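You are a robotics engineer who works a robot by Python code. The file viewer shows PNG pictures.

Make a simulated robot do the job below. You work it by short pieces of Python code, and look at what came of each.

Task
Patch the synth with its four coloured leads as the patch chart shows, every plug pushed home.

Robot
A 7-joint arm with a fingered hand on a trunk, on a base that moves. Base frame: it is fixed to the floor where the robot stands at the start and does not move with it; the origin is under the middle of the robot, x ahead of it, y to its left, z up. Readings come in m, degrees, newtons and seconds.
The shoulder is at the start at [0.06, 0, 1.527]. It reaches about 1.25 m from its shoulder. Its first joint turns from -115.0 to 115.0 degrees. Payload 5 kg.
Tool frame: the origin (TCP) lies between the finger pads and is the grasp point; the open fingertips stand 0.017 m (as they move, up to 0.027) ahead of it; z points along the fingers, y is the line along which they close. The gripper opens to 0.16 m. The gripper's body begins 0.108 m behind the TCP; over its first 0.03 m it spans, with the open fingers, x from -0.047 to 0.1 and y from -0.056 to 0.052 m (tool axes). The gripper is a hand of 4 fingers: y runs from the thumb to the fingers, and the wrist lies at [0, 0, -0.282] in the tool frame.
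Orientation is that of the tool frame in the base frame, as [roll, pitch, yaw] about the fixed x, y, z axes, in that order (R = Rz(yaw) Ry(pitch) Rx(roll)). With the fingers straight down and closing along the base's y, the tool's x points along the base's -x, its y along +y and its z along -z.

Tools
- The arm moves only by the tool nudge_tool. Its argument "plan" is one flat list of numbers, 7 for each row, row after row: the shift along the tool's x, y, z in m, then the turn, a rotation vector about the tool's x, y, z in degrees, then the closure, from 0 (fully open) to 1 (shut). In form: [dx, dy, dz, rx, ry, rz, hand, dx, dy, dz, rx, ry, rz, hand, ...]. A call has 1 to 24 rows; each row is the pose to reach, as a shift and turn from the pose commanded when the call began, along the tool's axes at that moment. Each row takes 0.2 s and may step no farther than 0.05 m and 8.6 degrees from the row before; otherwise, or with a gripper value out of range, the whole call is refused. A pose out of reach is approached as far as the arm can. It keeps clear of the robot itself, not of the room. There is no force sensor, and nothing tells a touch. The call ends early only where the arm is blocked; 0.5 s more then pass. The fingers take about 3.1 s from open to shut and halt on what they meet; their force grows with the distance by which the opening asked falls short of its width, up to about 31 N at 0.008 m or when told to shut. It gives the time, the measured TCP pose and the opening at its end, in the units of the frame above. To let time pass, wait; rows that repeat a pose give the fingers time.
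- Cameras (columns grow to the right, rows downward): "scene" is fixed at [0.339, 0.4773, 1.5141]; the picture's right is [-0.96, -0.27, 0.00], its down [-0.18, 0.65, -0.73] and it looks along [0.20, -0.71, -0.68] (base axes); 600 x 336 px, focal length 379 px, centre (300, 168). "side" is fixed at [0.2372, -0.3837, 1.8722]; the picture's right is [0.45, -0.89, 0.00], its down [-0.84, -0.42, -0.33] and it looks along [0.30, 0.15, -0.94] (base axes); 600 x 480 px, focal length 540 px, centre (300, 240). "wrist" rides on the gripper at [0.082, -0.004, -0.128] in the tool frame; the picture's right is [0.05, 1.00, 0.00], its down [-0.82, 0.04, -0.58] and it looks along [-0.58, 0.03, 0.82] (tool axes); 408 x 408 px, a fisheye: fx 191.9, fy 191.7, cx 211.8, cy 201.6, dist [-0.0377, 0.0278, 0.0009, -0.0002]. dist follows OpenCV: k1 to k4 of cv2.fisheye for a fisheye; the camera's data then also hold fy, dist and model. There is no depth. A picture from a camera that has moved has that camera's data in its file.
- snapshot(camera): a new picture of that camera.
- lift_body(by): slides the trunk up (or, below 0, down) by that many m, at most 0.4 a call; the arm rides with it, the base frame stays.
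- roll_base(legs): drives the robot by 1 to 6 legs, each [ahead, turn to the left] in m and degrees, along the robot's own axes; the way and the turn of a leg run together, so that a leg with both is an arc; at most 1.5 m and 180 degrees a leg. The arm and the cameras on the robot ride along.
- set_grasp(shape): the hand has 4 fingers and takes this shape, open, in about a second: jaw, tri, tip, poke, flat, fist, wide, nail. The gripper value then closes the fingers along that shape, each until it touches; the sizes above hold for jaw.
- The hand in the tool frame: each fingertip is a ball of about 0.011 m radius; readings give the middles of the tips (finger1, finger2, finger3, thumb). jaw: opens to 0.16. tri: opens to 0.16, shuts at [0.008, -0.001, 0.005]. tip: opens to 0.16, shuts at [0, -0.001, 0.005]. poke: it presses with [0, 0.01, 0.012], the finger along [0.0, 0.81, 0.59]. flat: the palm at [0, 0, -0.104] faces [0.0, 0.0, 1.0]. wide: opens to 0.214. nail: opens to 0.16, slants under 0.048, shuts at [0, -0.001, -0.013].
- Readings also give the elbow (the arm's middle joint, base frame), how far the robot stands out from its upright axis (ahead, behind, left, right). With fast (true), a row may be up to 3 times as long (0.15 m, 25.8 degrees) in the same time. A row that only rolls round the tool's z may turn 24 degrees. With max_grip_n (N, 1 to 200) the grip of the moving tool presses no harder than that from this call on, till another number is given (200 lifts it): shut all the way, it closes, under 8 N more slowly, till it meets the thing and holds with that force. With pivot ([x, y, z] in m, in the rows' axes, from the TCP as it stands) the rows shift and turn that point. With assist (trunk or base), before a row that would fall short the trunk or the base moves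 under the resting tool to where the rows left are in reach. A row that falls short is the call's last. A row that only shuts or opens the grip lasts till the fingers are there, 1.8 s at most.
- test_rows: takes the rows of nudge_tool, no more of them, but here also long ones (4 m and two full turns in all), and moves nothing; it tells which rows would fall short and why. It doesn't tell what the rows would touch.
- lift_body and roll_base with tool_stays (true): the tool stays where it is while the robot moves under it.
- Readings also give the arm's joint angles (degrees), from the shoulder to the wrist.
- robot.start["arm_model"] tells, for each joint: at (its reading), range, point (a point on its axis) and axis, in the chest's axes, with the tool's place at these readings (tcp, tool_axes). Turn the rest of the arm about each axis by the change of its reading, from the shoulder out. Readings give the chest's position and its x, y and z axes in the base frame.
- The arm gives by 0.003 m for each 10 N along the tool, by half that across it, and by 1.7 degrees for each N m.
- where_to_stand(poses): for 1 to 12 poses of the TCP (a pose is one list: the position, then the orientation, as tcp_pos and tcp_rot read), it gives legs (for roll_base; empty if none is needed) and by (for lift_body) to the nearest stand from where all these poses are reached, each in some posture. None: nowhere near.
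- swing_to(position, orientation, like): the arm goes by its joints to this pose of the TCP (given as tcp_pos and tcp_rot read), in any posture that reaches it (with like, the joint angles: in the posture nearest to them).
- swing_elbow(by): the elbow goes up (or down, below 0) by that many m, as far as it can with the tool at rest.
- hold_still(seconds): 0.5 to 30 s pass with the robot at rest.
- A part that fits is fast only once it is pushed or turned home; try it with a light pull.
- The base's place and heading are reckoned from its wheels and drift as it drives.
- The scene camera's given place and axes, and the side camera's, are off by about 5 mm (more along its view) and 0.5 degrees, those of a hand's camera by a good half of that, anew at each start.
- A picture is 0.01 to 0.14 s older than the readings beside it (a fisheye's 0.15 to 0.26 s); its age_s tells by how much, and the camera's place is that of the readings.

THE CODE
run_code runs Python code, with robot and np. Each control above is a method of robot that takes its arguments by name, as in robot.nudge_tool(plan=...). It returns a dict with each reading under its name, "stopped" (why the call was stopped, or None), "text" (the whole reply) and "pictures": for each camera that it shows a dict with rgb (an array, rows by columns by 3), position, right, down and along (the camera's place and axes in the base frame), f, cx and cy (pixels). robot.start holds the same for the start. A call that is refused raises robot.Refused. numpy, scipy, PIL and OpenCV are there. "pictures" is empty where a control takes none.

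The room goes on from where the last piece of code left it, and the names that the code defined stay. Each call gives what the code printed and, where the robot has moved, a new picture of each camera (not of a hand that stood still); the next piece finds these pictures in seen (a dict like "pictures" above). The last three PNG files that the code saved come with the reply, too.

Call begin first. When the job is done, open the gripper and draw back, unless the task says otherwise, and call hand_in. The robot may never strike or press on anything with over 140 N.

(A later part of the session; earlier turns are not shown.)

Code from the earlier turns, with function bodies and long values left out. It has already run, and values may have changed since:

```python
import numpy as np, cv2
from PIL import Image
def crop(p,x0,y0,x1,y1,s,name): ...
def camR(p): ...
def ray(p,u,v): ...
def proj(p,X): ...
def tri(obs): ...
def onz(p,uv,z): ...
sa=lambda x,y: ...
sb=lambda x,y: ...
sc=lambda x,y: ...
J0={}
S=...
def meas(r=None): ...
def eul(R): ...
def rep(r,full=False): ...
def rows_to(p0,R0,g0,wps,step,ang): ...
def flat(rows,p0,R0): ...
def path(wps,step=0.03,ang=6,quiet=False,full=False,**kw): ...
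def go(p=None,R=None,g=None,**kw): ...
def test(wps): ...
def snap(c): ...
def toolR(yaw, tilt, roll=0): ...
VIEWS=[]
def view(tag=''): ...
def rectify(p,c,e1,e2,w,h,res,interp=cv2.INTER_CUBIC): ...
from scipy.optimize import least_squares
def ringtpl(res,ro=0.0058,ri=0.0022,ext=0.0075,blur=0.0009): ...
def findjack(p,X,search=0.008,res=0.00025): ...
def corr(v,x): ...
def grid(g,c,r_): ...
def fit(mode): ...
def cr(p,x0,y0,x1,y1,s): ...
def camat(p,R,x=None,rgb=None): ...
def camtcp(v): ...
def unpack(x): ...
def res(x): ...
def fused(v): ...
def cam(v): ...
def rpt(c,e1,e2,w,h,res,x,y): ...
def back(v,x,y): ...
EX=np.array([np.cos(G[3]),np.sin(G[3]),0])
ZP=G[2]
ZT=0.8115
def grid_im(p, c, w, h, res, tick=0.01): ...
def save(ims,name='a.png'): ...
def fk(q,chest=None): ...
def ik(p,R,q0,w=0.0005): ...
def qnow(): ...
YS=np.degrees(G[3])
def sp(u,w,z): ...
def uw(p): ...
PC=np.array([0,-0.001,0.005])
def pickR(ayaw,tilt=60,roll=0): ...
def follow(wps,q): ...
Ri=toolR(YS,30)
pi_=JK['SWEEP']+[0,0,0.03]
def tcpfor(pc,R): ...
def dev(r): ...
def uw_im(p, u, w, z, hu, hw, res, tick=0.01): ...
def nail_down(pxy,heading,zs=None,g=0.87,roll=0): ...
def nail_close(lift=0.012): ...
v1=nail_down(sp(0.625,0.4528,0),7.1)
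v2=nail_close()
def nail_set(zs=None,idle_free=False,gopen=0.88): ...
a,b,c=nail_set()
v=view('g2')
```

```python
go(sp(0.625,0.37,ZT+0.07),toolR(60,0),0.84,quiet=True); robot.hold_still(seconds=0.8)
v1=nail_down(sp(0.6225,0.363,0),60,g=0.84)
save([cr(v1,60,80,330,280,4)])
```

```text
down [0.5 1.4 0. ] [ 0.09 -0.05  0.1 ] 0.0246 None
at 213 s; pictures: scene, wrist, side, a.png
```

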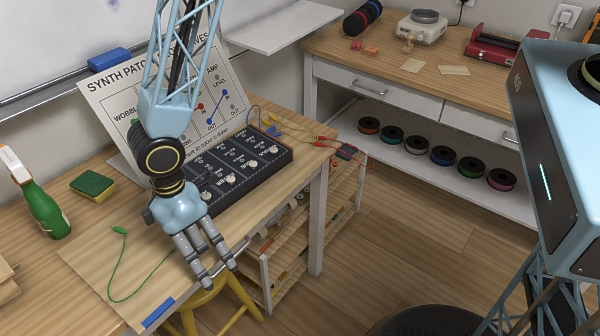

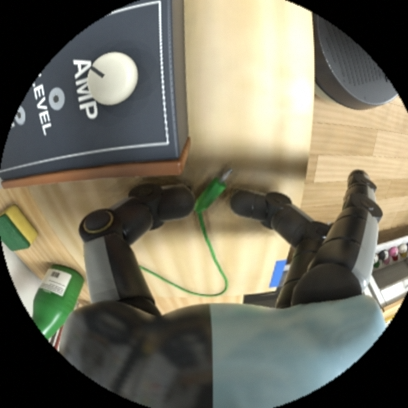

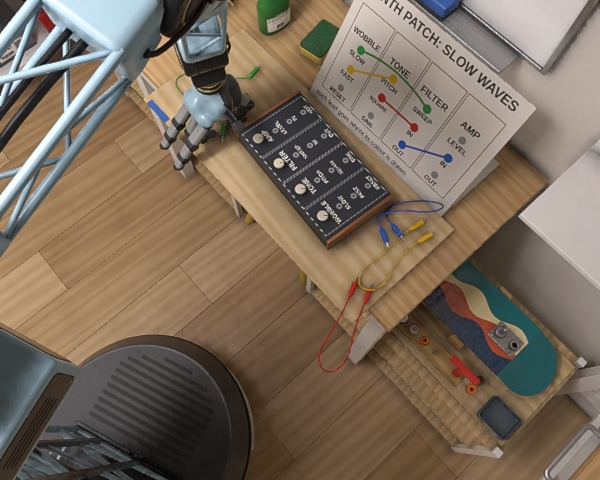

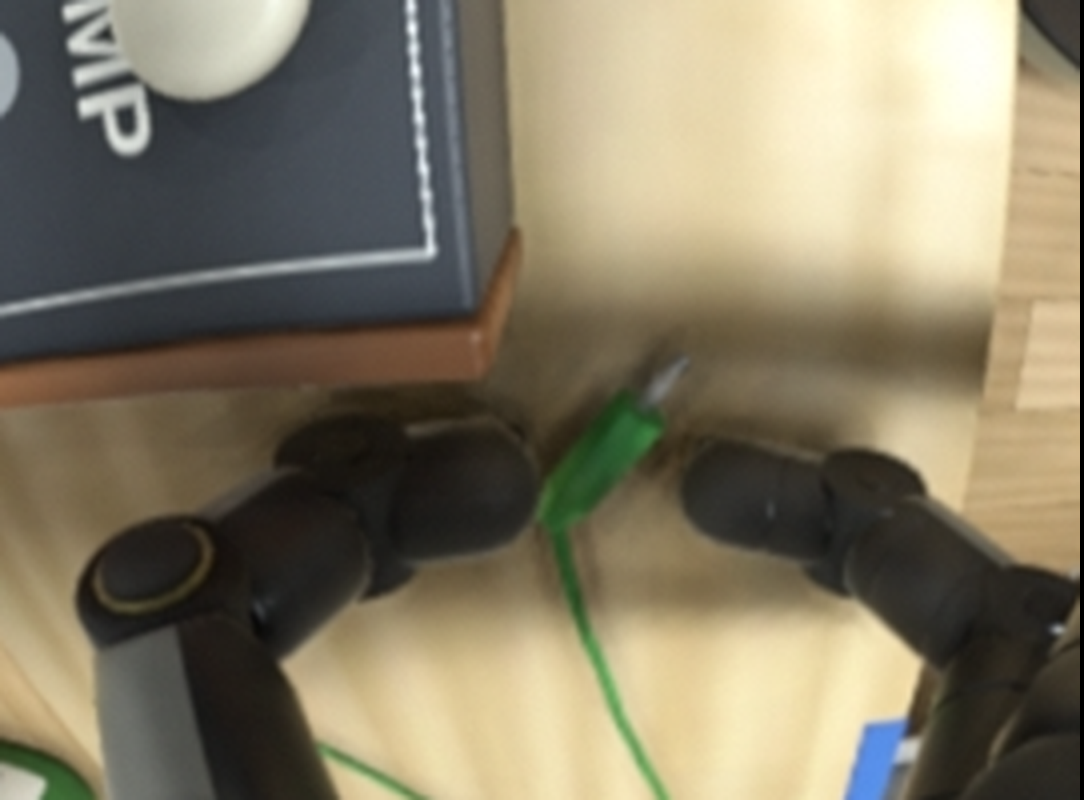

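```python
v2=nail_close()
EA=YS-90+4.8   # direction of the board's edge, toward the right
def edge_u(w): return 0.538-0.084*(w-0.38)
if S['last']['gripper_width']>0.002:
    Rn=toolR(EA+180,0); pt=sp(edge_u(0.385)+0.010,0.385,ZT+0.014)+Rn[:,1]*0.003
    go(pt,Rn,step=0.01); v3=view()
    save([cr(v2,160,140,270,250,4),cr(v3,160,140,270,250,4),uw_im(cam(v3),0.55,0.385,ZT,0.08,0.1,0.00018)])
```

```text
shut [0.5 1.3 0.5] [ 0.04 -0.14  0.1 ] 0.0033 [[0.0298, 0.105, -0.001], [0.0001, 0.0107, -0.0119], [-0.0301, 0.1073, -0.0007], [0.0002, -0.0159, -0.0139]]
lift [-0.4  0.4  0.5] [ 0.04 -0.14  0.1 ] 0.0032 [[0.031, 0.0999, 0.0012], [-0.0003, 0.0106, -0.0103], [-0.0297, 0.1, 0.0016], [0.0002, -0.0159, -0.0139]]
t 218.3 stop None p [0.6582 0.1067 0.8272] rot [-179.9, -0.1, -111.6] w 0.0032 dp_mm [-0.3  1.8  1.7] dR [-0.13 -0.06 -0.21]
at 219 s; pictures: scene, wrist, side, a.png
```

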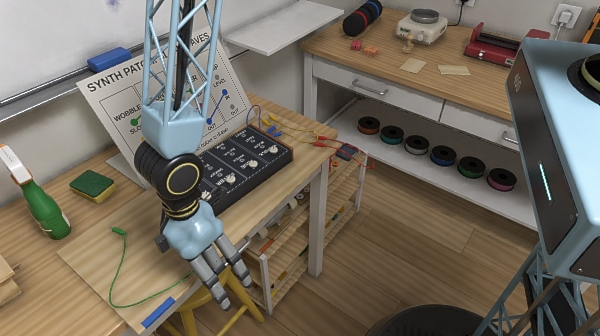

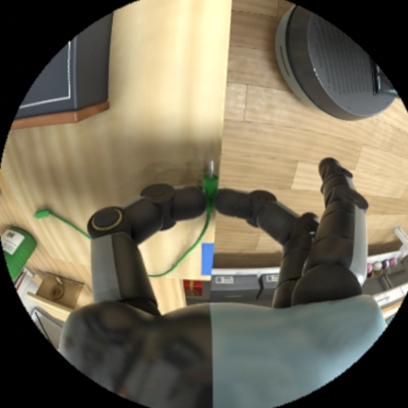

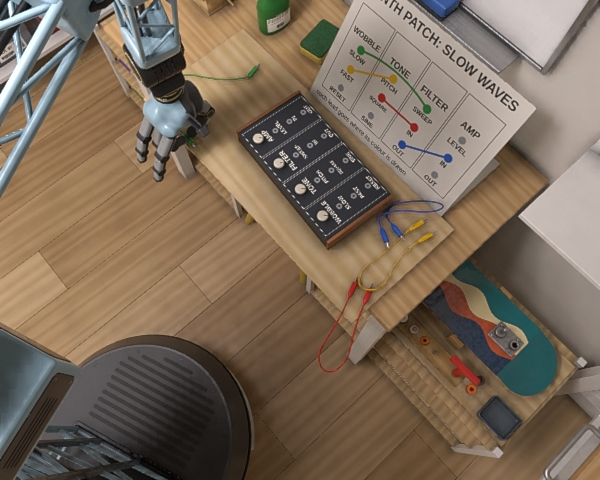

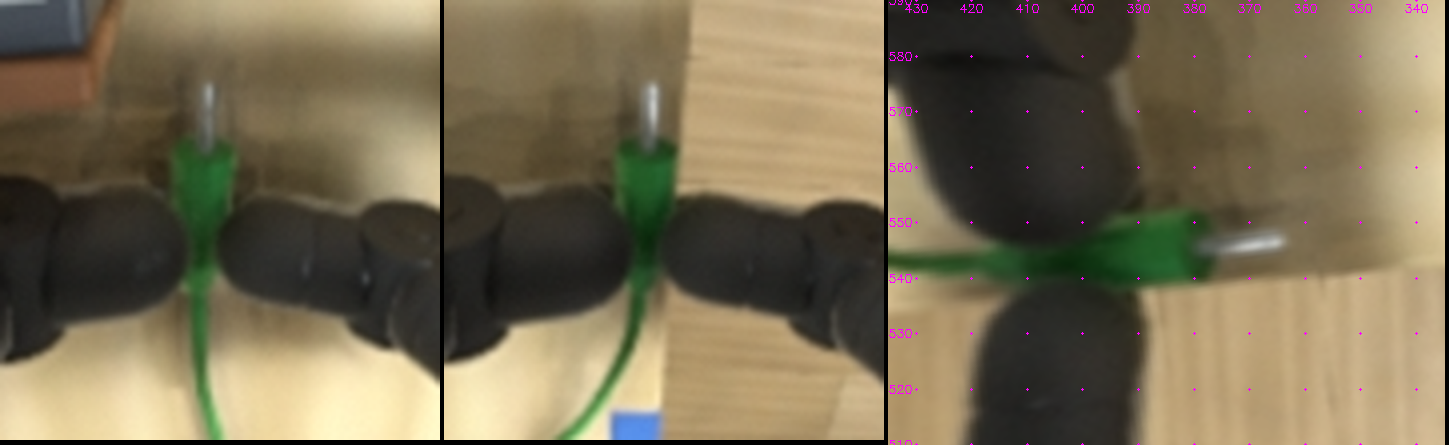

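```python
go(S['p']+EX*0.0025,quiet=True)
a,b,c=nail_set(idle_free=True)
save([cr(a,160,140,270,250,4),cr(b,160,140,270,250,4),uw_im(cam(c),0.55,0.385,ZT+0.005,0.08,0.1,0.00018)])
go(S['p']+[0,0,0.03],quiet=True)
r=robot.set_grasp(shape='tip'); S['g']=0
Rp=pickR(EA,60,-22); pp=sp(edge_u(0.39)+0.0035,0.39,ZT+0.0062)
test([(tcpfor(pp+[0,0,0.09],Rp),Rp),(tcpfor(pp,Rp),Rp),(pp+[0,0,0.12],Rp),(pi_+[0,0,0.07],Ri),(pi_,Ri)])
```

```text
set [0.3 1.2 0.1] [-0.09  0.04 -0.21]
every row is in reach
fingertips at the last pose, as now bent (base frame): [[0.744, -0.007, 0.884], [0.761, -0.054, 0.88], [0.791, -0.03, 0.913], [0.682, -0.214, 0.882]]
at 229 s; pictures: scene, wrist, side, a.png
```

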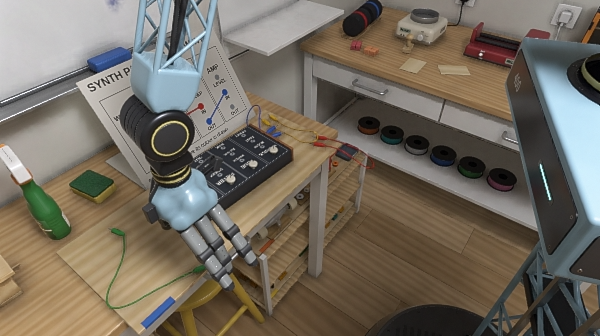

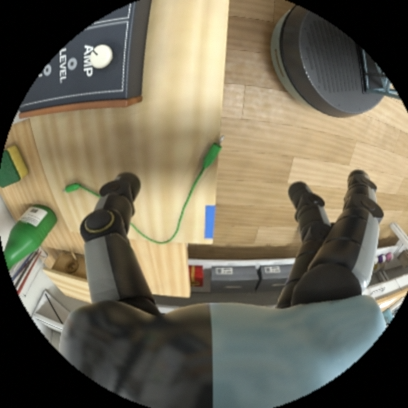

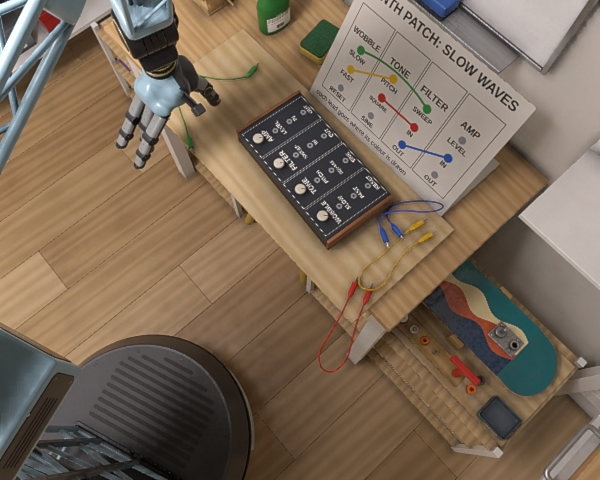

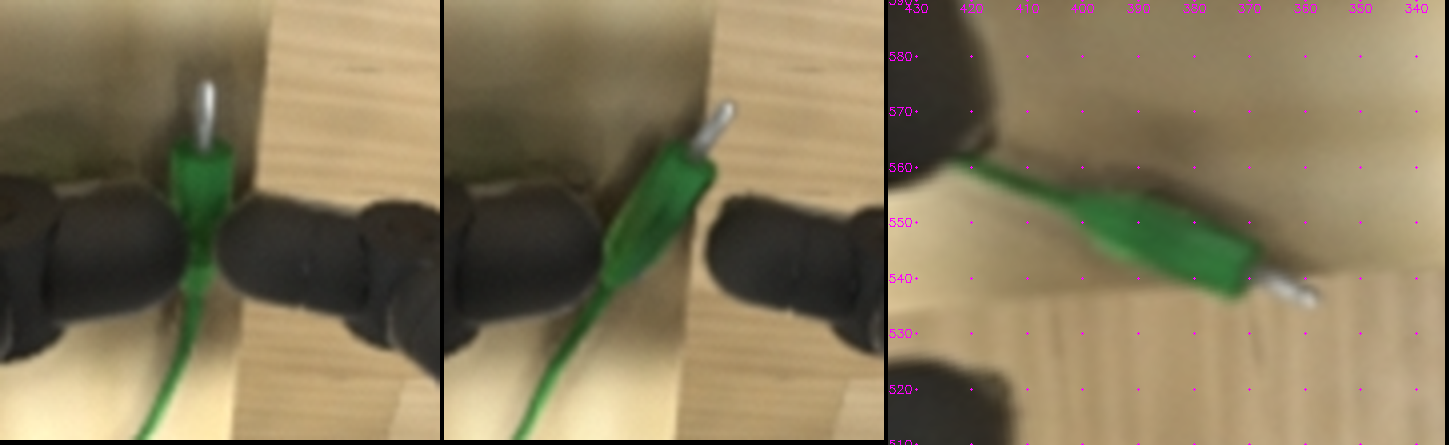

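```python
r=robot.set_grasp(shape='nail'); S['g']=0
hd=YS+np.degrees(np.arctan2(0.401-0.3705,0.553-0.541)); print(hd)
go(sp(0.55,0.385,ZT+0.06),toolR(hd,0),0.87,quiet=True); robot.hold_still(seconds=1.5)
v0=view(); save(uw_im(cam(v0),0.55,0.385,ZT+0.005,0.08,0.1,0.00018),'b.png')
v1=nail_down(sp(0.5465,0.3845,0),hd,zs=ZT+0.0012)
save([cr(v1,160,140,270,250,4)])
```

```text
42.331363556590816
down [-0.7 -0.9  0.2] [0.08 0.21 0.37] 0.0213 None
at 236 s; pictures: scene, wrist, side, b.png, a.png
```

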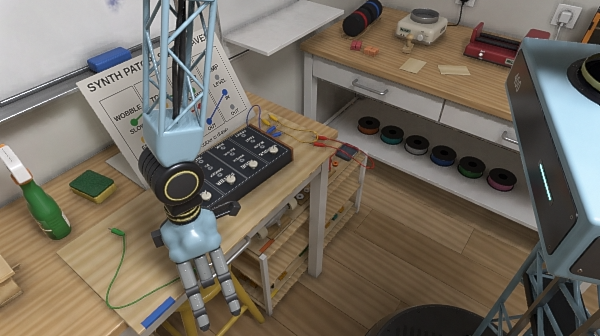

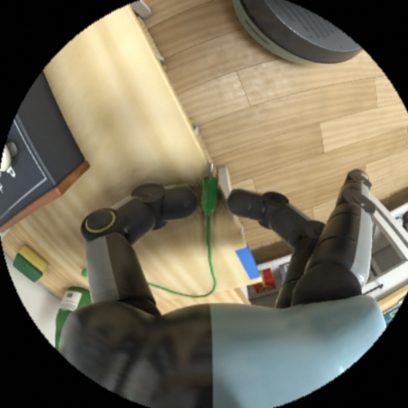

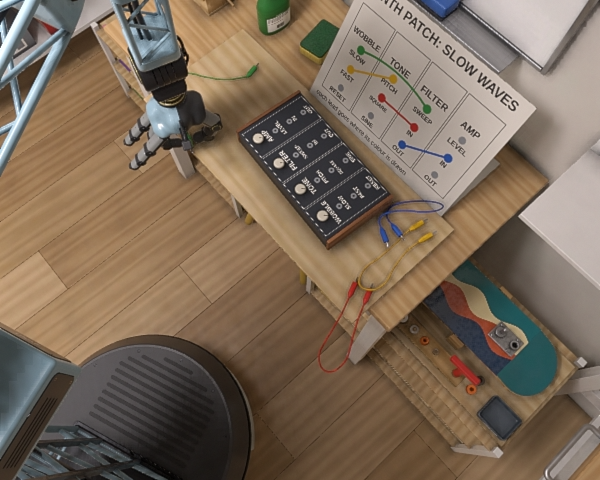

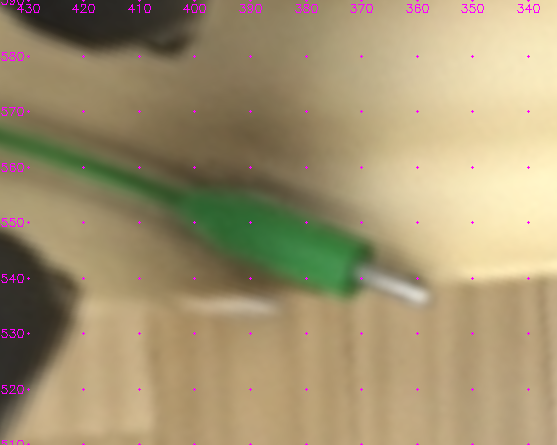

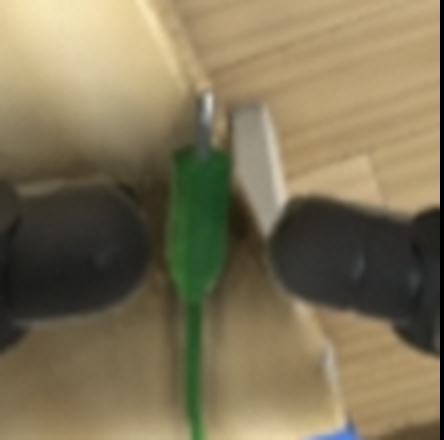

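```python
v2=nail_close(lift=0.006)
if S['last']['gripper_width']>0.002:
    Rn=toolR(EA+180+4,0); pt=sp(edge_u(0.385)+0.008,0.385,ZT+0.005)+Rn[:,1]*0.0015
    path([(pt-EX*0.035,Rn,None),(pt,Rn,None)],step=0.008); v3=view()
    a,b,c=nail_set(idle_free=True)
    save([cr(x,160,140,270,250,3) for x in(v3,a,b)]+[uw_im(cam(c),0.55,0.385,ZT+0.005,0.08,0.1,0.00018)])
```

```text
shut [-0.8 -0.9  0.6] [0.15 0.14 0.37] 0.0037 [[0.0303, 0.1006, 0.001], [-0.0004, 0.0113, -0.0119], [-0.0298, 0.1004, 0.0018], [0.0003, -0.0176, -0.0141]]
lift [-2.  -0.   0.1] [0.15 0.14 0.37] 0.0037 [[0.0312, 0.1003, 0.0018], [-0.0004, 0.0113, -0.0119], [-0.0298, 0.1004, 0.0018], [0.0003, -0.0176, -0.0141]]
t 242.1 stop None p [0.6582 0.1036 0.8168] rot [180.0, 0.0, -107.5] w 0.0037 dp_mm [ 0.1 -1.5  0.3] dR [ 0.    0.   -0.11]
set [ 0.3 -0.2  0.8] [ 0.    0.   -0.01]
at 250 s; pictures: scene, wrist, side, a.png
```

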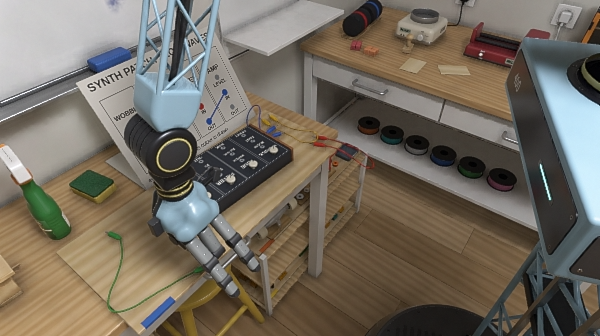

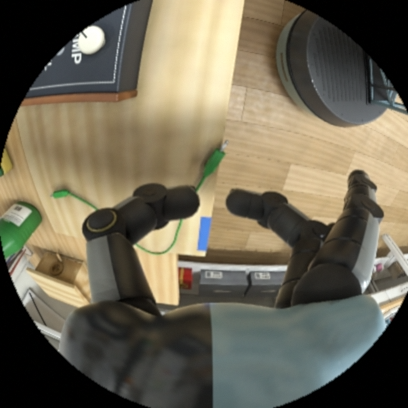

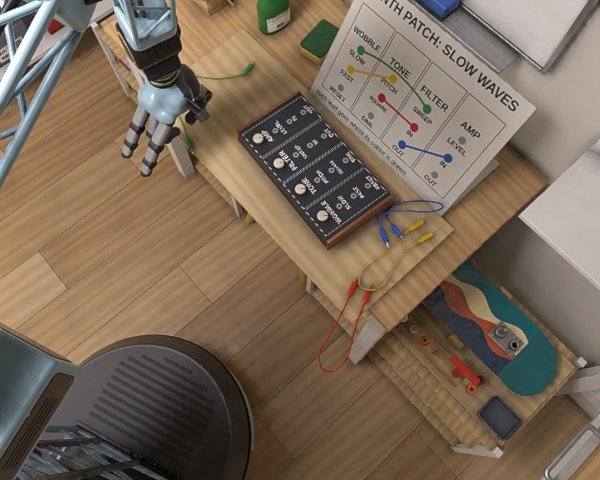

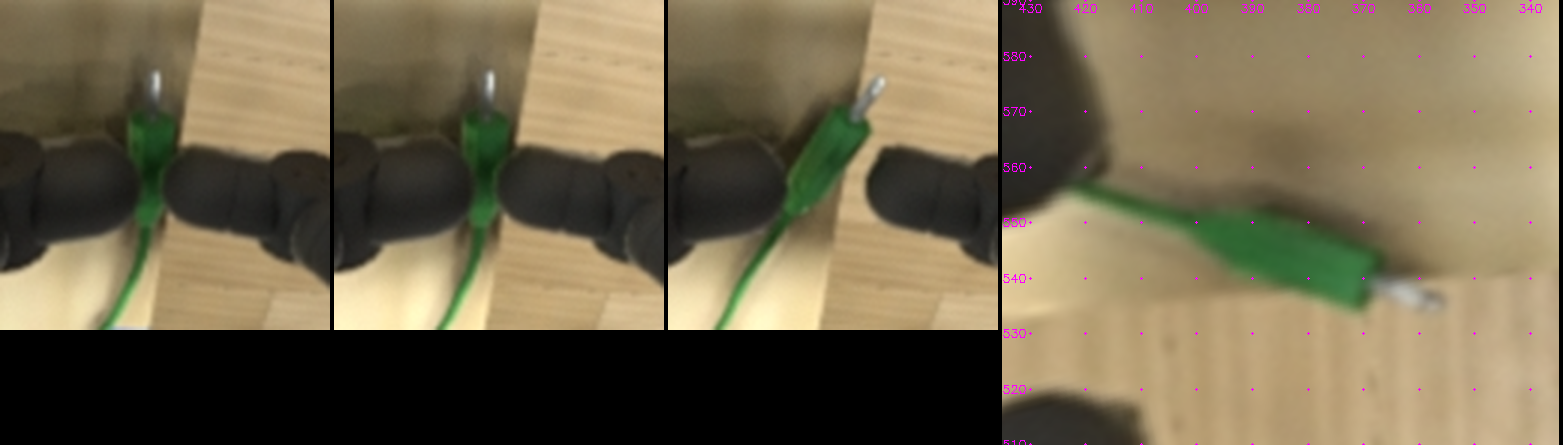

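```python
go(S['p']+[0,0,0.03],quiet=True)
r=robot.set_grasp(shape='tip'); S['g']=0
Rp=pickR(-134,57,-20); pp=sp(0.5410,0.3853,ZT+0.0065)
w=[(tcpfor(pp+[0,0,0.09],Rp),Rp),(tcpfor(pp+[0,0,0.025],Rp),Rp)]
test(w+[(tcpfor(pp,Rp),Rp),(pp+[0,0,0.12],Rp),(pi_+[0,0,0.07],Ri),(pi_,Ri)])
path([(p,R,0.86) for p,R in w],ang=7); robot.hold_still(seconds=1.0)
v=view(); rep(robot.hold_still(seconds=0.5),True)
save([cr(v,140,130,290,260,4),uw_im(cam(v),0.55,0.385,ZT+0.005,0.08,0.1,0.00018)])
```

```text
every row is in reach
fingertips at the last pose, as now bent (base frame): [[0.744, -0.007, 0.884], [0.76, -0.056, 0.88], [0.791, -0.029, 0.914], [0.683, -0.213, 0.881]]
t 254.6 stop None p [0.6554 0.112  0.8463] rot [-146.6, -52.1, -161.5] w 0.0238 dp_mm [-1.7  0.7  1.1] dR [ 0.18  0.16 -0.  ]
t 256.6 stop None p [0.6554 0.1121 0.8461] rot [-146.6, -52.0, -161.5] w 0.0227 dp_mm [-1.7  0.8  0.9] dR [ 0.21  0.06 -0.  ]
  tips [[0.0295, 0.1248, -0.0155], [0.0004, 0.021, 0.0058], [-0.0296, 0.1253, -0.0154], [0.0, -0.0241, 0.0037]] 
  q [-19.5, 89.3, 8.1, 57.7, -37.2, 90.0, -81.3] elbow [0.5281, 0.1716, 1.3527] chest [-0.0009, 0.0001, 1.3866] base [-0.0044, 0.0011, 0.0]
at 257 s; pictures: scene, wrist, side, a.png
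```

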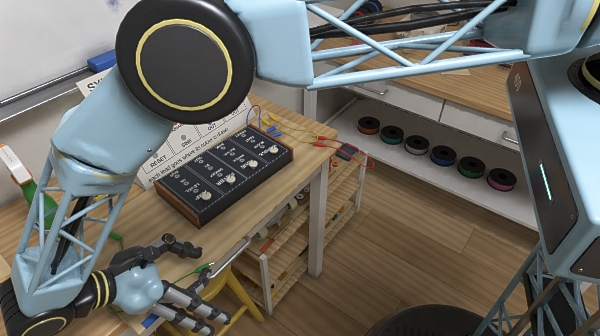

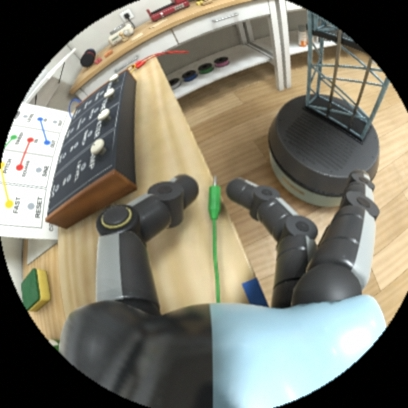

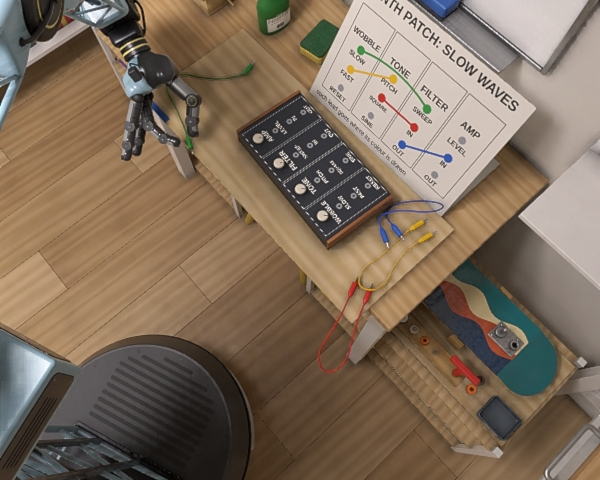

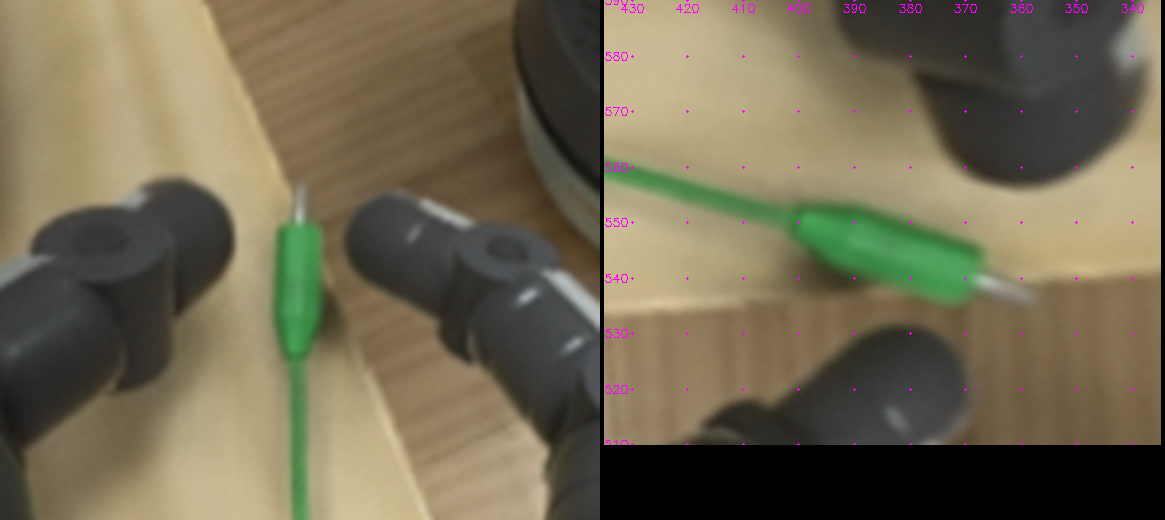

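```python
pp=sp(0.542,0.386,ZT+0.0062)
for dz in[0.010,0.004,0.0]:
    r=go(tcpfor(pp+[0,0,dz],Rp),Rp,step=0.006,quiet=True); print(dz,*dev(r),r['gripper_width'],r['fingertips'])
v0=view()
r=go(g=1.0,max_grip_n=5,quiet=True); r=robot.hold_still(seconds=1.0); print(*dev(r),r['gripper_width'],r['fingertips']); v1=view()
save([cr(x,170,150,260,240,6) for x in(v0,v1)])
```

```text
0.01 [-0.8  0.3  0.6] [ 0.24  0.18 -0.08] 0.0227 [[0.0295, 0.1248, -0.0155], [0.0004, 0.021, 0.0058], [-0.0296, 0.1253, -0.0154], [0.0, -0.0241, 0.0037]]
0.004 [-0.7  0.4  0.3] [ 0.24  0.18 -0.08] 0.0227 [[0.0295, 0.1248, -0.0155], [0.0004, 0.021, 0.0058], [-0.0296, 0.1253, -0.0154], [0.0, -0.0241, 0.0037]]
0.0 [-1.  -0.3  1. ] [0.24 0.18 0.02] 0.0227 [[0.0295, 0.1248, -0.0155], [0.0004, 0.021, 0.0058], [-0.0296, 0.1253, -0.0154], [0.0, -0.0241, 0.0037]]
[-0.8 -0.8  1.1] [ 0.29  0.19 -0.16] 0.0083 [[0.0299, 0.1097, -0.0043], [-0.0004, 0.0133, 0.0059], [-0.0301, 0.1112, -0.0054], [0.0011, -0.0179, 0.0041]]
at 263 s; pictures: scene, wrist, side, a.png
```

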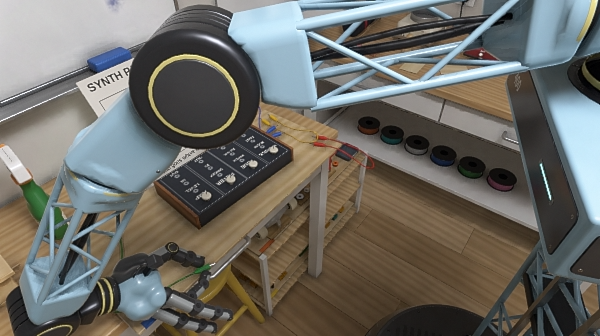

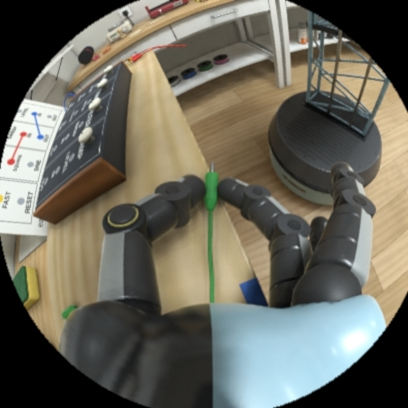

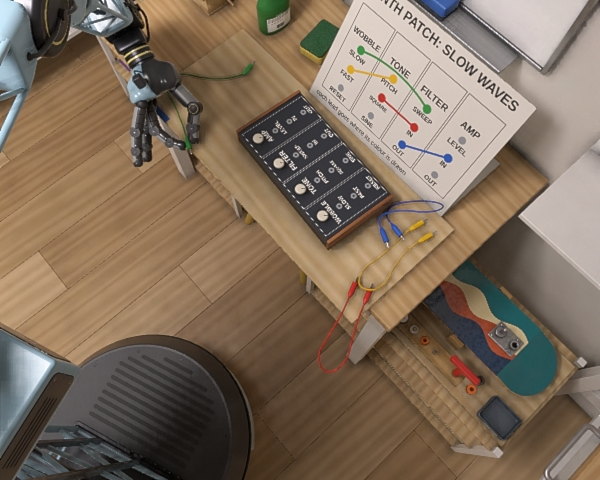

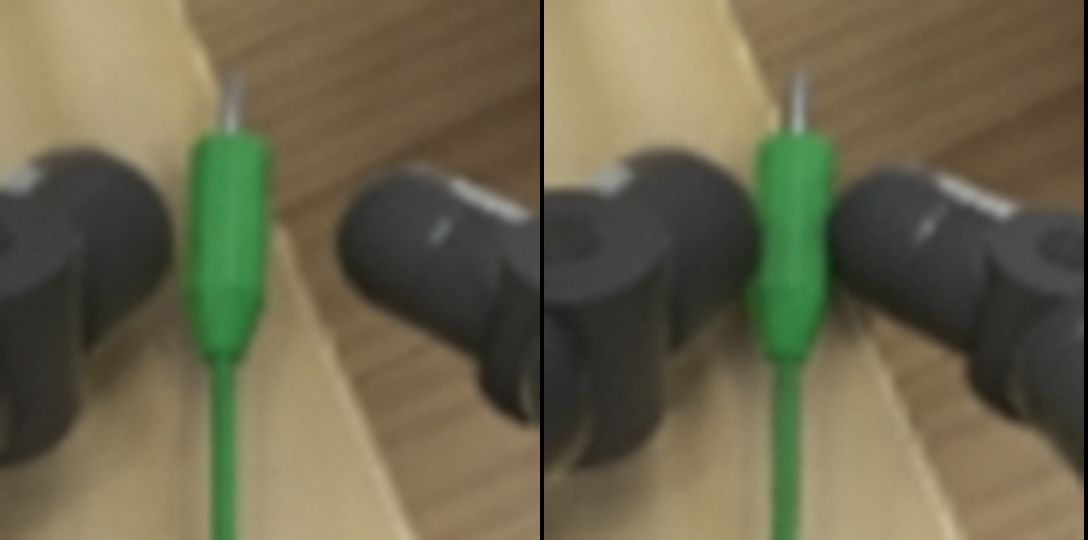

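```python
from scipy.spatial import ConvexHull
DIM=dict(r=0.0052,Lc=0.025,Lb=0.034,r2=0.003,Lp=0.012,rp=0.00175)
def basis(a):
    a=a/np.linalg.norm(a); b=np.cross(a,[0.3,0.2,0.9]); b/=np.linalg.norm(b); return a,b,np.cross(a,b)
TH=np.linspace(0,2*np.pi,20,endpoint=False)
def ringpts(c,a,r):
    a,b,c2=basis(a); return c+r*(np.cos(TH)[:,None]*b+np.sin(TH)[:,None]*c2)
def bodypts(F,a,D=DIM): return np.vstack([ringpts(F,a,D['r']),ringpts(F-a*D['Lc'],a,D['r']),ringpts(F-a*D['Lb'],a,D['r2'])])
def pinpts(F,a,D=DIM):
    c=F+a*(D['Lp']-D['rp']); return np.vstack([ringpts(F,a,D['rp'])]+[ringpts(c+a*D['rp']*np.sin(t),a,D['rp']*np.cos(t)) for t in(0,0.5,1.0,1.5)])
def colval(rgb,col):
    R,Gc,B=[rgb[...,i].astype(float) for i in range(3)]
    return {'g':Gc-R,'b':B-Gc,'r':R-2*Gc+B,'y':0.7*Gc-B}[col]
def sdf(poly,XY):
    h=ConvexHull(poly); return (XY@h.equations[:,:2].T+h.equations[:,2]).max(1)
def fitplug(cams,col,F0,a0,prior,excl=None,fitdim=False,thr=0.5):
    # cams: list of cameras (with rgb); prior(F,a)->residuals ; excl(cam,XY)->mask of pixels to ignore
    a0,b0,c0=basis(np.asarray(a0,float)); x=np.zeros(9)
    def un(x):
        D=dict(DIM)
        if fitdim: D['r']+=x[6];D['Lc']+=x[7];D['r2']+=x[8]
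        a=a0+b0*x[3]*30+c0*x[4]*30; return F0+x[:3],a/np.linalg.norm(a),D
    for it,(sg,band) in enumerate([(1.5,7),(0.8,4),(0.6,3)]):
        F,a,D=un(x); data=[]
        for q in cams:
            pl=proj(q,bodypts(F,a,D)); lo=np.floor(pl.min(0)-9).astype(int); hi=np.ceil(pl.max(0)+9).astype(int)
            lo=np.maximum(lo,0); hi=np.minimum(hi,[q['rgb'].shape[1]-1,q['rgb'].shape[0]-1])
            yy,xx=np.mgrid[lo[1]:hi[1]+1,lo[0]:hi[0]+1]; XY=np.stack([xx.ravel(),yy.ravel()],1).astype(float)
            val=colval(q['rgb'],col)[yy,xx].ravel(); s_=sdf(pl,XY); m=np.abs(s_)<band
            ex=excl(q,XY) if excl else np.zeros(len(XY),bool)
            m&=~ex; ref=np.percentile(val[(s_<0)&~ex],60)
            al=np.clip(0.5+(val/ref-thr)*1.6,0,1); data.append((q,XY[m],al[m]))
        def f(x):
            F,a,D=un(x); out=[np.atleast_1d(prior(F,a)),[x[5]/0.0004],x[6:]/0.003]
            for q,XY,al in data:
                s_=sdf(proj(q,bodypts(F,a,D)),XY)-x[5]*1000
                out.append((1/(1+np.exp(np.clip(s_/(0.55*sg),-30,30)))-al)/0.3)
            return np.concatenate(out)
        x=least_squares(f,x,loss='soft_l1',x_scale=0.001,diff_step=None,max_nfev=40).x
    F,a,D=un(x); return F,a,(D if fitdim else x[5]*1000)
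def overlay(q,F,a,half=34,s=8,marks=()):
    c=proj(q,F-a*0.010); x0,y0=np.maximum((c-half).astype(int),0); im=cr(q,x0,y0,min(x0+2*half,q['rgb'].shape[1]),min(y0+2*half,q['rgb'].shape[0]),s).copy()
    T=lambda p:((p-[x0,y0]+0.5)*s-0.5)
    for pts in(bodypts(F,a),pinpts(F,a)):
        pl=T(proj(q,pts)); cv2.polylines(im,[np.round(pl[ConvexHull(pl).vertices]*16).astype(np.int32)],True,(255,0,255),1,cv2.LINE_AA,4)
    for m in marks:
        u=T(proj(q,m)); cv2.drawMarker(im,(int(round(u[0])),int(round(u[1]))),(0,255,255),cv2.MARKER_CROSS,14,1)
    return im
def ontable(zs=None):
    zs=ZT if zs is None else zs
    return lambda F,a:np.array([(F[2]-zs-0.005)/0.00002,a[2]/0.0005])
def fingers_excl(p,R,tips):
    def ex(q,XY):
        m=np.zeros(len(XY),bool)
        for t,r_,sg in((tips[1],0.0115,1),(tips[3],0.013,-1)):
            for k in(0,0.008,0.016):
                c=p+R@(t+np.array([0,sg*k,-k*0.8])); d=np.linalg.norm(c-q['position'])
                m|=np.linalg.norm(XY-proj(q,c),axis=1)<q['f']*r_/d+0.8
        return m
    return ex
F0=sp(0.5405,0.3685,ZT+0.005); a0=F0-sp(0.550,0.401,ZT+0.005)
q=cam(v0); F,a,D=fitplug([q],'g',F0,a0,ontable(),fitdim=True); print(uw(F),uw(a),D); i0=overlay(q,F,a)
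q1=cam(v1); p1,R1=fused(v1); F1,a1,b=fitplug([q1],'g',F,a,ontable(),excl=fingers_excl(p1,R1,v1['tips'])); print(uw(F1),uw(a1),b)
FT=R1.T@(F1-p1); AT=R1.T@a1; print('in tool',FT,AT,'pinch rel',(PC-FT)@AT,(PC-FT)-AT*((PC-FT)@AT))
save([i0,overlay(q1,F1,a1)])
```

```text
[0.54   0.3709 0.8165] [-0.3106 -0.9506  0.    ] {'r': np.float64(0.004158526647473975), 'Lc': np.float64(0.022276770275963594), 'Lb': 0.034, 'r2': np.float64(9.970697826405805e-10), 'Lp': 0.012, 'rp': 0.00175}
[0.537  0.3703 0.8165] [-0.3118 -0.9501 -0.    ] -0.6235661779458122
in tool [ 0.0073 -0.0005  0.019 ] [0.5465 0.005  0.8374] pinch rel -0.015704186462815052 [ 0.0013 -0.0004 -0.0008]
at 263 s; pictures: a.png
```

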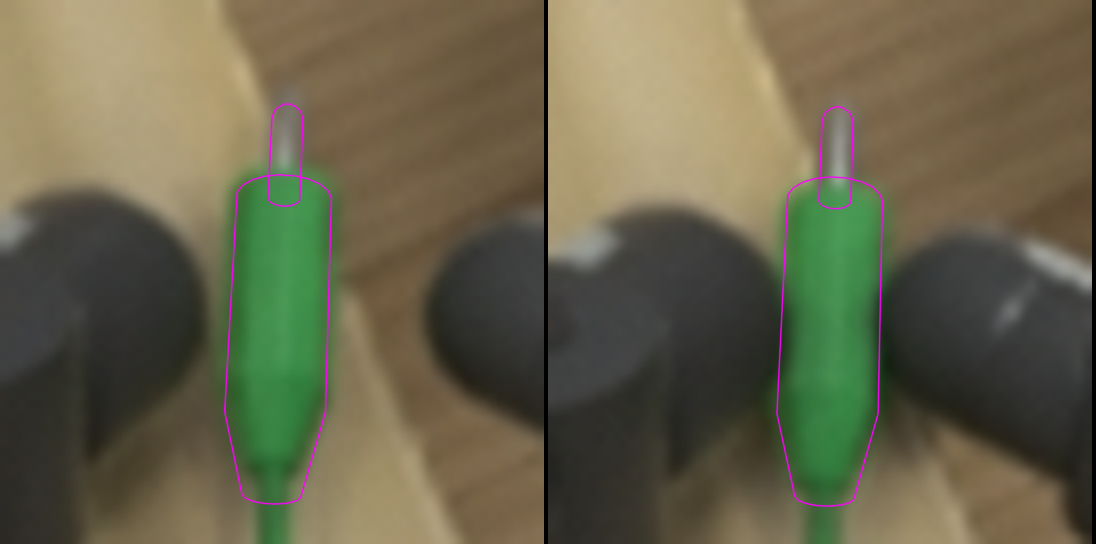

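```python
def fitplug(cams,col,F0,a0,prior,excl=None,fitdim=False,thr=0.35):
    a0,b0,c0=basis(np.asarray(a0,float)); x=np.zeros(9)
    def un(x):
        D=dict(DIM)
        if fitdim: D['r']+=x[6];D['Lc']+=x[7];D['Lb']+=x[8]
        a=a0+b0*x[3]*30+c0*x[4]*30; return F0+x[:3],a/np.linalg.norm(a),D
    for it,(sg,band) in enumerate([(2,8),(1.2,5),(0.8,4),(0.7,3)]):
        F,a,D=un(x); data=[]
        for q in cams:
            pl=proj(q,bodypts(F,a,D)); lo=np.floor(pl.min(0)-9).astype(int); hi=np.ceil(pl.max(0)+9).astype(int)
            lo=np.maximum(lo,0); hi=np.minimum(hi,[q['rgb'].shape[1]-1,q['rgb'].shape[0]-1])
            yy,xx=np.mgrid[lo[1]:hi[1]+1,lo[0]:hi[0]+1]; XY=np.stack([xx.ravel(),yy.ravel()],1).astype(float)
            val=colval(q['rgb'],col)[yy,xx].ravel(); s_=sdf(pl,XY); m=np.abs(s_)<band
            ex=excl(q,XY) if excl else np.zeros(len(XY),bool)
            m&=~ex; ref=np.percentile(val[(s_<0)&~ex],60); bg=np.clip(np.median(val[(s_>3)&~ex]),-40,0.2*ref)
            al=np.clip(0.5+((val-bg)/(ref-bg)-thr)*1.6,0,1)
            rear=proj(q,F-a*D['Lb']); m&=np.linalg.norm(XY-rear,axis=1)>(0 if fitdim else 0.0035*q['f']/np.linalg.norm(F-q['position']))
            data.append((q,XY[m],al[m]))
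        def f(x):
            F,a,D=un(x); out=[np.atleast_1d(prior(F,a)),[x[5]/(0.00001 if fitdim else 0.0003)],x[6:]/0.005]
            for q,XY,al in data:
                s_=sdf(proj(q,bodypts(F,a,D)),XY)-x[5]*1000
                out.append((1/(1+np.exp(np.clip(s_/(0.55*sg),-30,30)))-al)/0.3)
            return np.concatenate(out)
        x=least_squares(f,x,loss='soft_l1',x_scale=0.001,max_nfev=40).x
    F,a,D=un(x); return F,a,(D if fitdim else x[5]*1000)
DIM.update(Lc=0.023,Lb=0.032,r2=0.0028,Lp=0.014)
tags=[(i,x['tag']) for i,x in enumerate(VIEWS) if x['tag'] in('left area','g2','nail down','after set')]; print(tags)
vl=[x for x in VIEWS if x['tag']=='left area'][0]; nd=[x for x in VIEWS if x['tag']=='nail down']; g2v=[x for x in VIEWS if x['tag']=='g2'][-1]
ims=[]
for vv,Fu,Ru in[(vl,(0.636,0.460),(0.609,0.442)),(vl,(0.6005,0.3665),(0.597,0.399)),(nd[0],(0.636,0.460),(0.609,0.442)),(g2v,(0.615,0.352),(0.633,0.378)),(v0,(0.5405,0.3685),(0.550,0.401)),(nd[2],(0.541,0.3705),(0.553,0.401))]:
    q=cam(vv); F0=sp(*Fu,ZT+0.005); F,a,D=fitplug([q],'g',F0,F0-sp(*Ru,ZT+0.005),ontable(),fitdim=True); print(uw(F),{k:round(float(x)*1000,2) for k,x in D.items()})
    F,a,b=fitplug([q],'g',F,a,ontable()); print(b); ims.append(overlay(q,F,a,half=31))
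Image.fromarray(np.vstack([np.hstack(ims[:3]),np.hstack(ims[3:])])).save('a.png')
```

```text
[(25, 'g2'), (42, 'left area'), (43, 'nail down'), (47, 'after set'), (48, 'g2'), (49, 'nail down'), (54, 'after set'), (56, 'nail down'), (61, 'after set')]
[0.636  0.4599 0.8165] {'r': 5.95, 'Lc': 24.56, 'Lb': 34.64, 'r2': 2.8, 'Lp': 14.0, 'rp': 1.75}
0.6306018771449176
[0.6005 0.3666 0.8165] {'r': 5.96, 'Lc': 24.78, 'Lb': 33.77, 'r2': 2.8, 'Lp': 14.0, 'rp': 1.75}
0.6474058520475923
[0.6361 0.4591 0.8165] {'r': 5.88, 'Lc': 23.94, 'Lb': 33.45, 'r2': 2.8, 'Lp': 14.0, 'rp': 1.75}
0.819394553896017
[0.6146 0.352  0.8165] {'r': 5.93, 'Lc': 23.33, 'Lb': 33.53, 'r2': 2.8, 'Lp': 14.0, 'rp': 1.75}
0.5274686846810368
[0.5398 0.3698 0.8165] {'r': 6.03, 'Lc': 20.39, 'Lb': 38.44, 'r2': 2.8, 'Lp': 14.0, 'rp': 1.75}
0.8287897955197396
[0.5414 0.3703 0.8165] {'r': 6.11, 'Lc': 19.0, 'Lb': 50.67, 'r2': 2.8, 'Lp': 14.0, 'rp': 1.75}
0.9400920962223335
at 263 s; pictures: a.png
```

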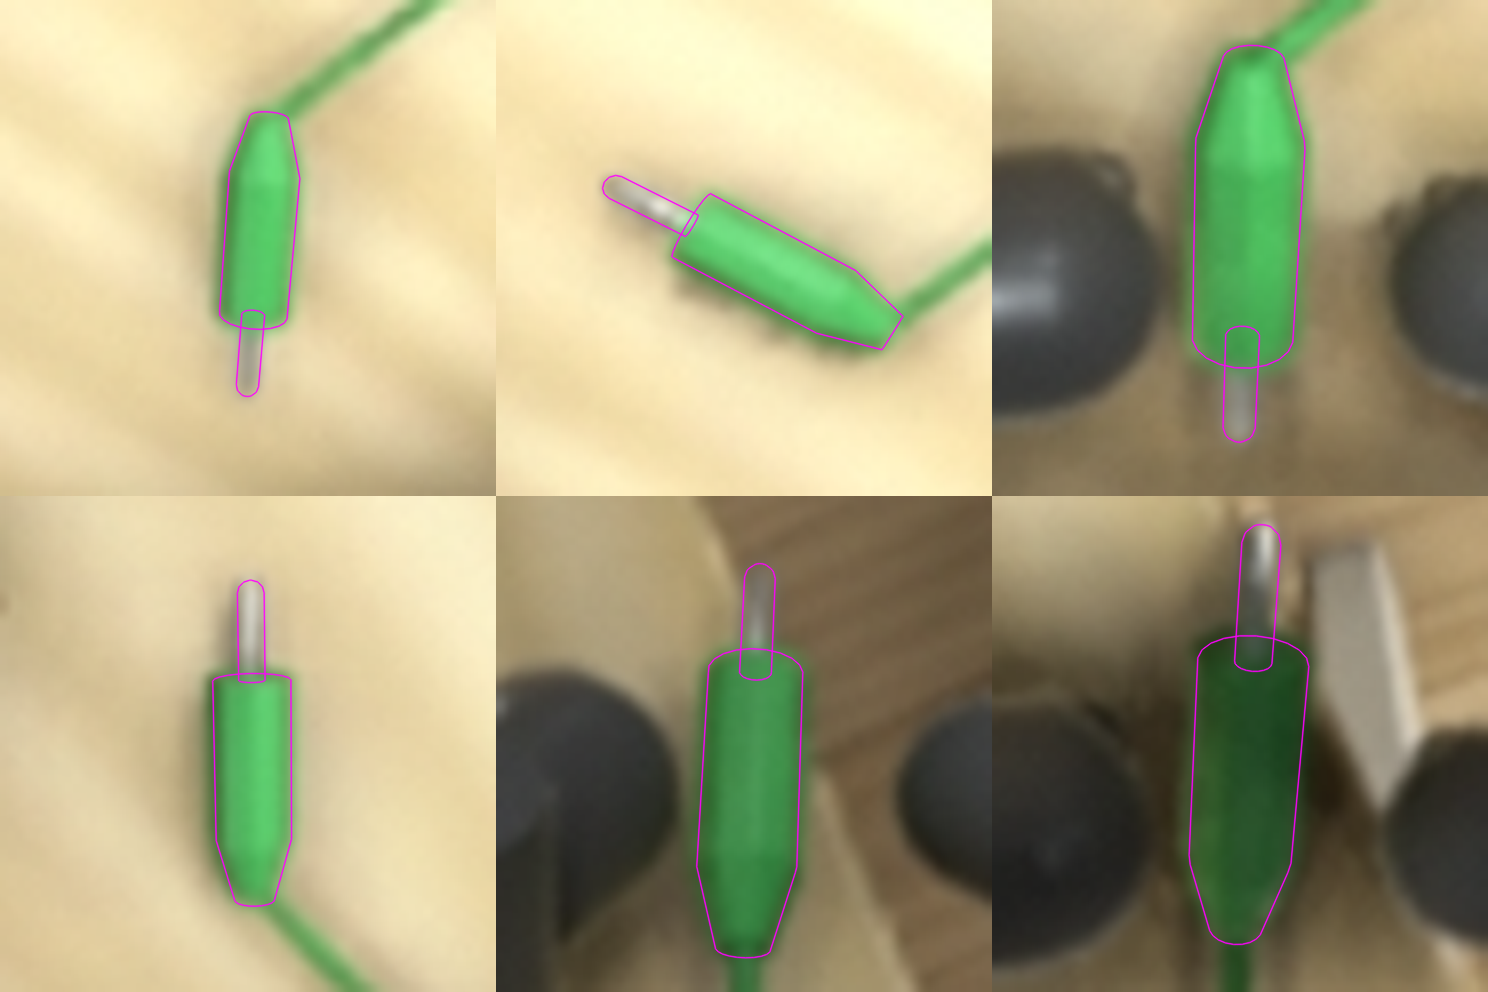

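```python
H={}
def record_grasp(v,col,F0,a0):
    q=cam(v); p,R=fused(v); F,a,b=fitplug([q],col,F0,a0,ontable(),excl=fingers_excl(p,R,v['tips']),thr=0.45)
    H.update(F=R.T@(F-p),a=R.T@a,col=col); H['F0']=H['F'].copy(); H['a0']=H['a'].copy()
    d=PC-H['F']; print('in tool F',H['F'],'a',H['a'],'d',-d@H['a'],'off',d-H['a']*(d@H['a']),'bias',b); return overlay(q,F,a)
def inhand(v,upd=True):
    q=camat(np.zeros(3),np.eye(3),rgb=v['rgb']); F0,a0=H['F0'],H['a0']
    n=np.cross(a0,[0,1,0]); n/=np.linalg.norm(n); c0=F0-a0*0.016
    pr=lambda F,a:np.array([((F-a*0.016)-c0)@n/0.00005,a@n/0.002])
    F,a,b=fitplug([q],H['col'],H['F'],H['a'],pr,excl=fingers_excl(np.zeros(3),np.eye(3),v['tips']),thr=0.45)
    print('inhand dF mm',np.round((F-F0)*1000,2),'a',a,'bias',round(b,2))
    if upd: H.update(F=F,a=a)
    return overlay(q,F,a)
i0=record_grasp(v1,'g',F1,a1)
r=go(S['p']+[0,0,0.01],step=0.004); v2=view(); i1=inhand(v2)
if r['gripper_width']>0.005:
    r=go(S['p']+EX*0.03+[0,0,0.05],step=0.012,full=True); v3=view(); i2=inhand(v3)
    save([i0,i1,i2])
```

```text
in tool F [ 0.0069 -0.0004  0.0183] a [0.5486 0.0119 0.836 ] d 0.014926305821242637 off [ 0.0013 -0.0004 -0.0008] bias 0.34395241243090774
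t 263.5 stop None p [0.6576 0.1119 0.8308] rot [-146.8, -52.0, -161.5] w 0.0082 dp_mm [-0.7  0.4  0.9] dR [ 0.33  0.1  -0.16]
inhand dF mm [-0.1  -0.04 -0.15] a [0.5485 0.0117 0.8361] bias 0.38
t 265.3 stop None p [0.6833 0.0986 0.881 ] rot [-146.0, -52.0, -161.8] w 0.0082 dp_mm [-1.9  0.4  1.1] dR [-0.14 -0.05  0.17]
  tips [[0.0299, 0.1097, -0.0043], [-0.0004, 0.0133, 0.0059], [-0.0301, 0.1112, -0.0054], [0.0011, -0.0179, 0.0041]] 
  q [-18.0, 86.7, 8.2, 57.0, -38.4, 92.6, -83.5] elbow [0.5353, 0.1594, 1.3684] chest [-0.001, 0.0, 1.3821] base [-0.0044, 0.0011, 0.0]
inhand dF mm [ 0.1  -0.15  0.15] a [0.5485 0.0028 0.8361] bias 0.09
at 266 s; pictures: scene, wrist, side, a.png
```

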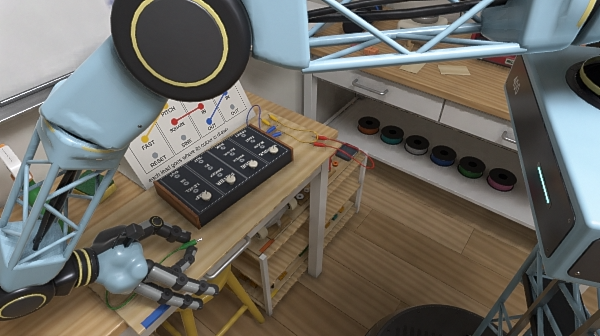

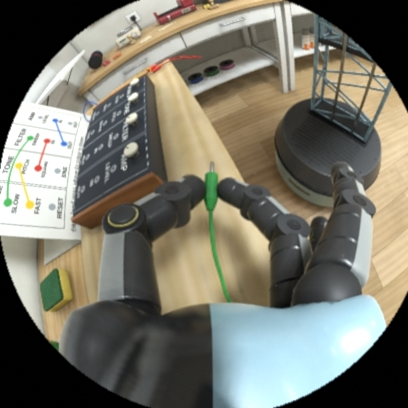

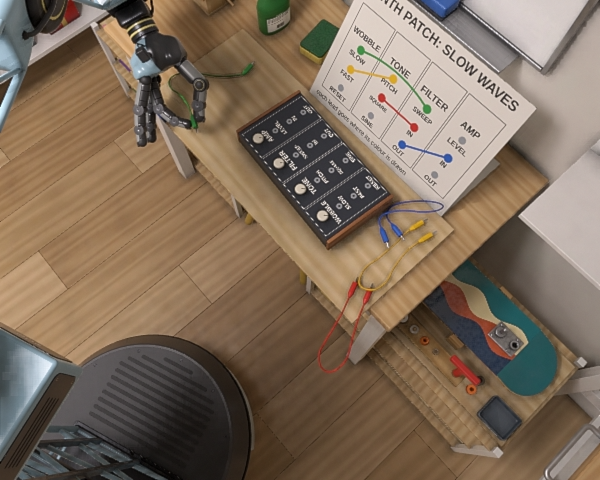

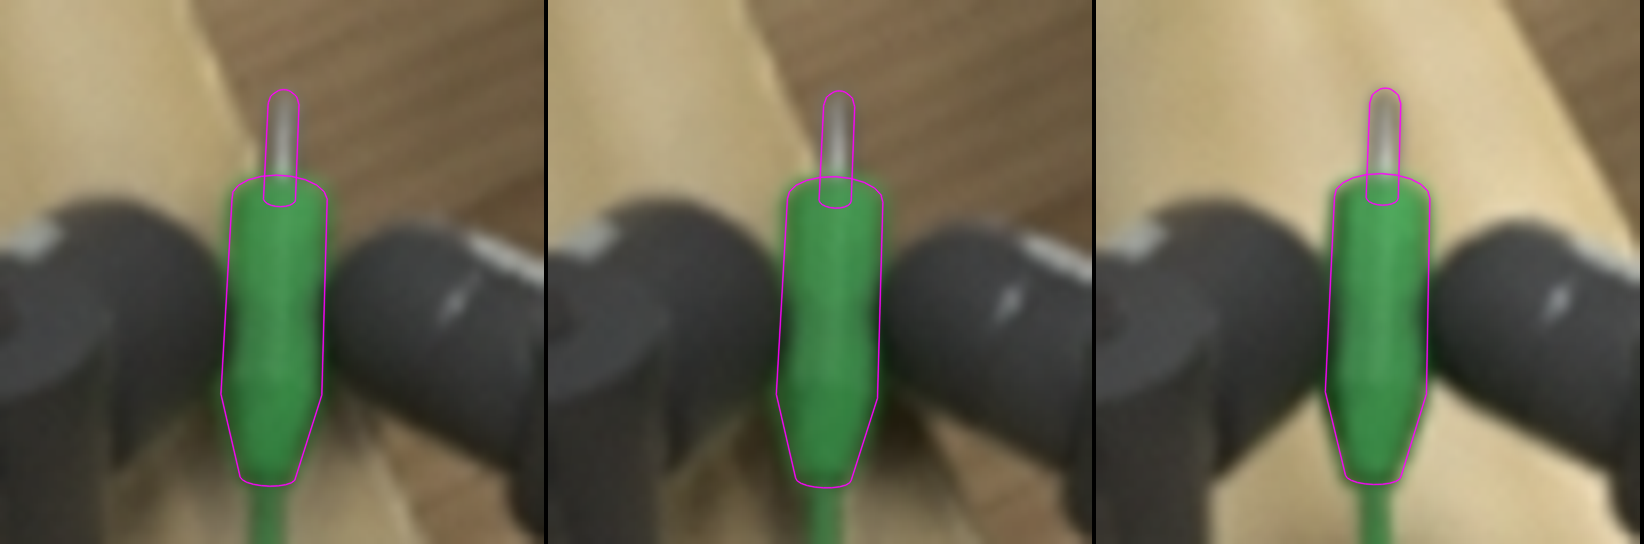

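```python
q=camat(np.zeros(3),np.eye(3))
def onx(uv,x):
    o,d=ray(q,*uv); return o+d*(x-o[0])/d[0]
for nm,uv,x in[('tDIP',(164.4,191),.014),('tMCP',(117,216),.017),('fDIP',(267,192),.012),('fPIP',(303,225.6),.013),('iDIP',(362,180),.042),('iPIP',(371,205),.043)]: print(nm,onx(uv,x))
# knobs
KN=[]
for c,(px,py) in enumerate([(434,416),(583,416),(738,426),(877,442)]):
    o=[(cam(VIEWS[0]),(px/3-.33,py/3-.33))]
    X=onz(o[0][0],o[0][1],ZP+0.016); KN.append(X); print('knob',uw(X))
print(uw(J0['knobW']),uw(J0['knobA']))
```

```text
tDIP [ 0.014  -0.0331 -0.0219]
tMCP [ 0.017  -0.0552 -0.0541]
fDIP [ 0.012   0.0405 -0.0144]
fPIP [ 0.013   0.0552 -0.0522]
iDIP [ 0.042   0.1034 -0.0381]
iPIP [ 0.043   0.0827 -0.0699]
knob [0.6578 0.0518 0.8716]
knob [0.6581 0.1244 0.8716]
knob [0.6586 0.1973 0.8716]
knob [0.6584 0.27   0.8716]
[0.6573 0.0543 0.8762] [0.6588 0.2743 0.8729]
at 266 s; pictures: none, as the robot has not moved
```

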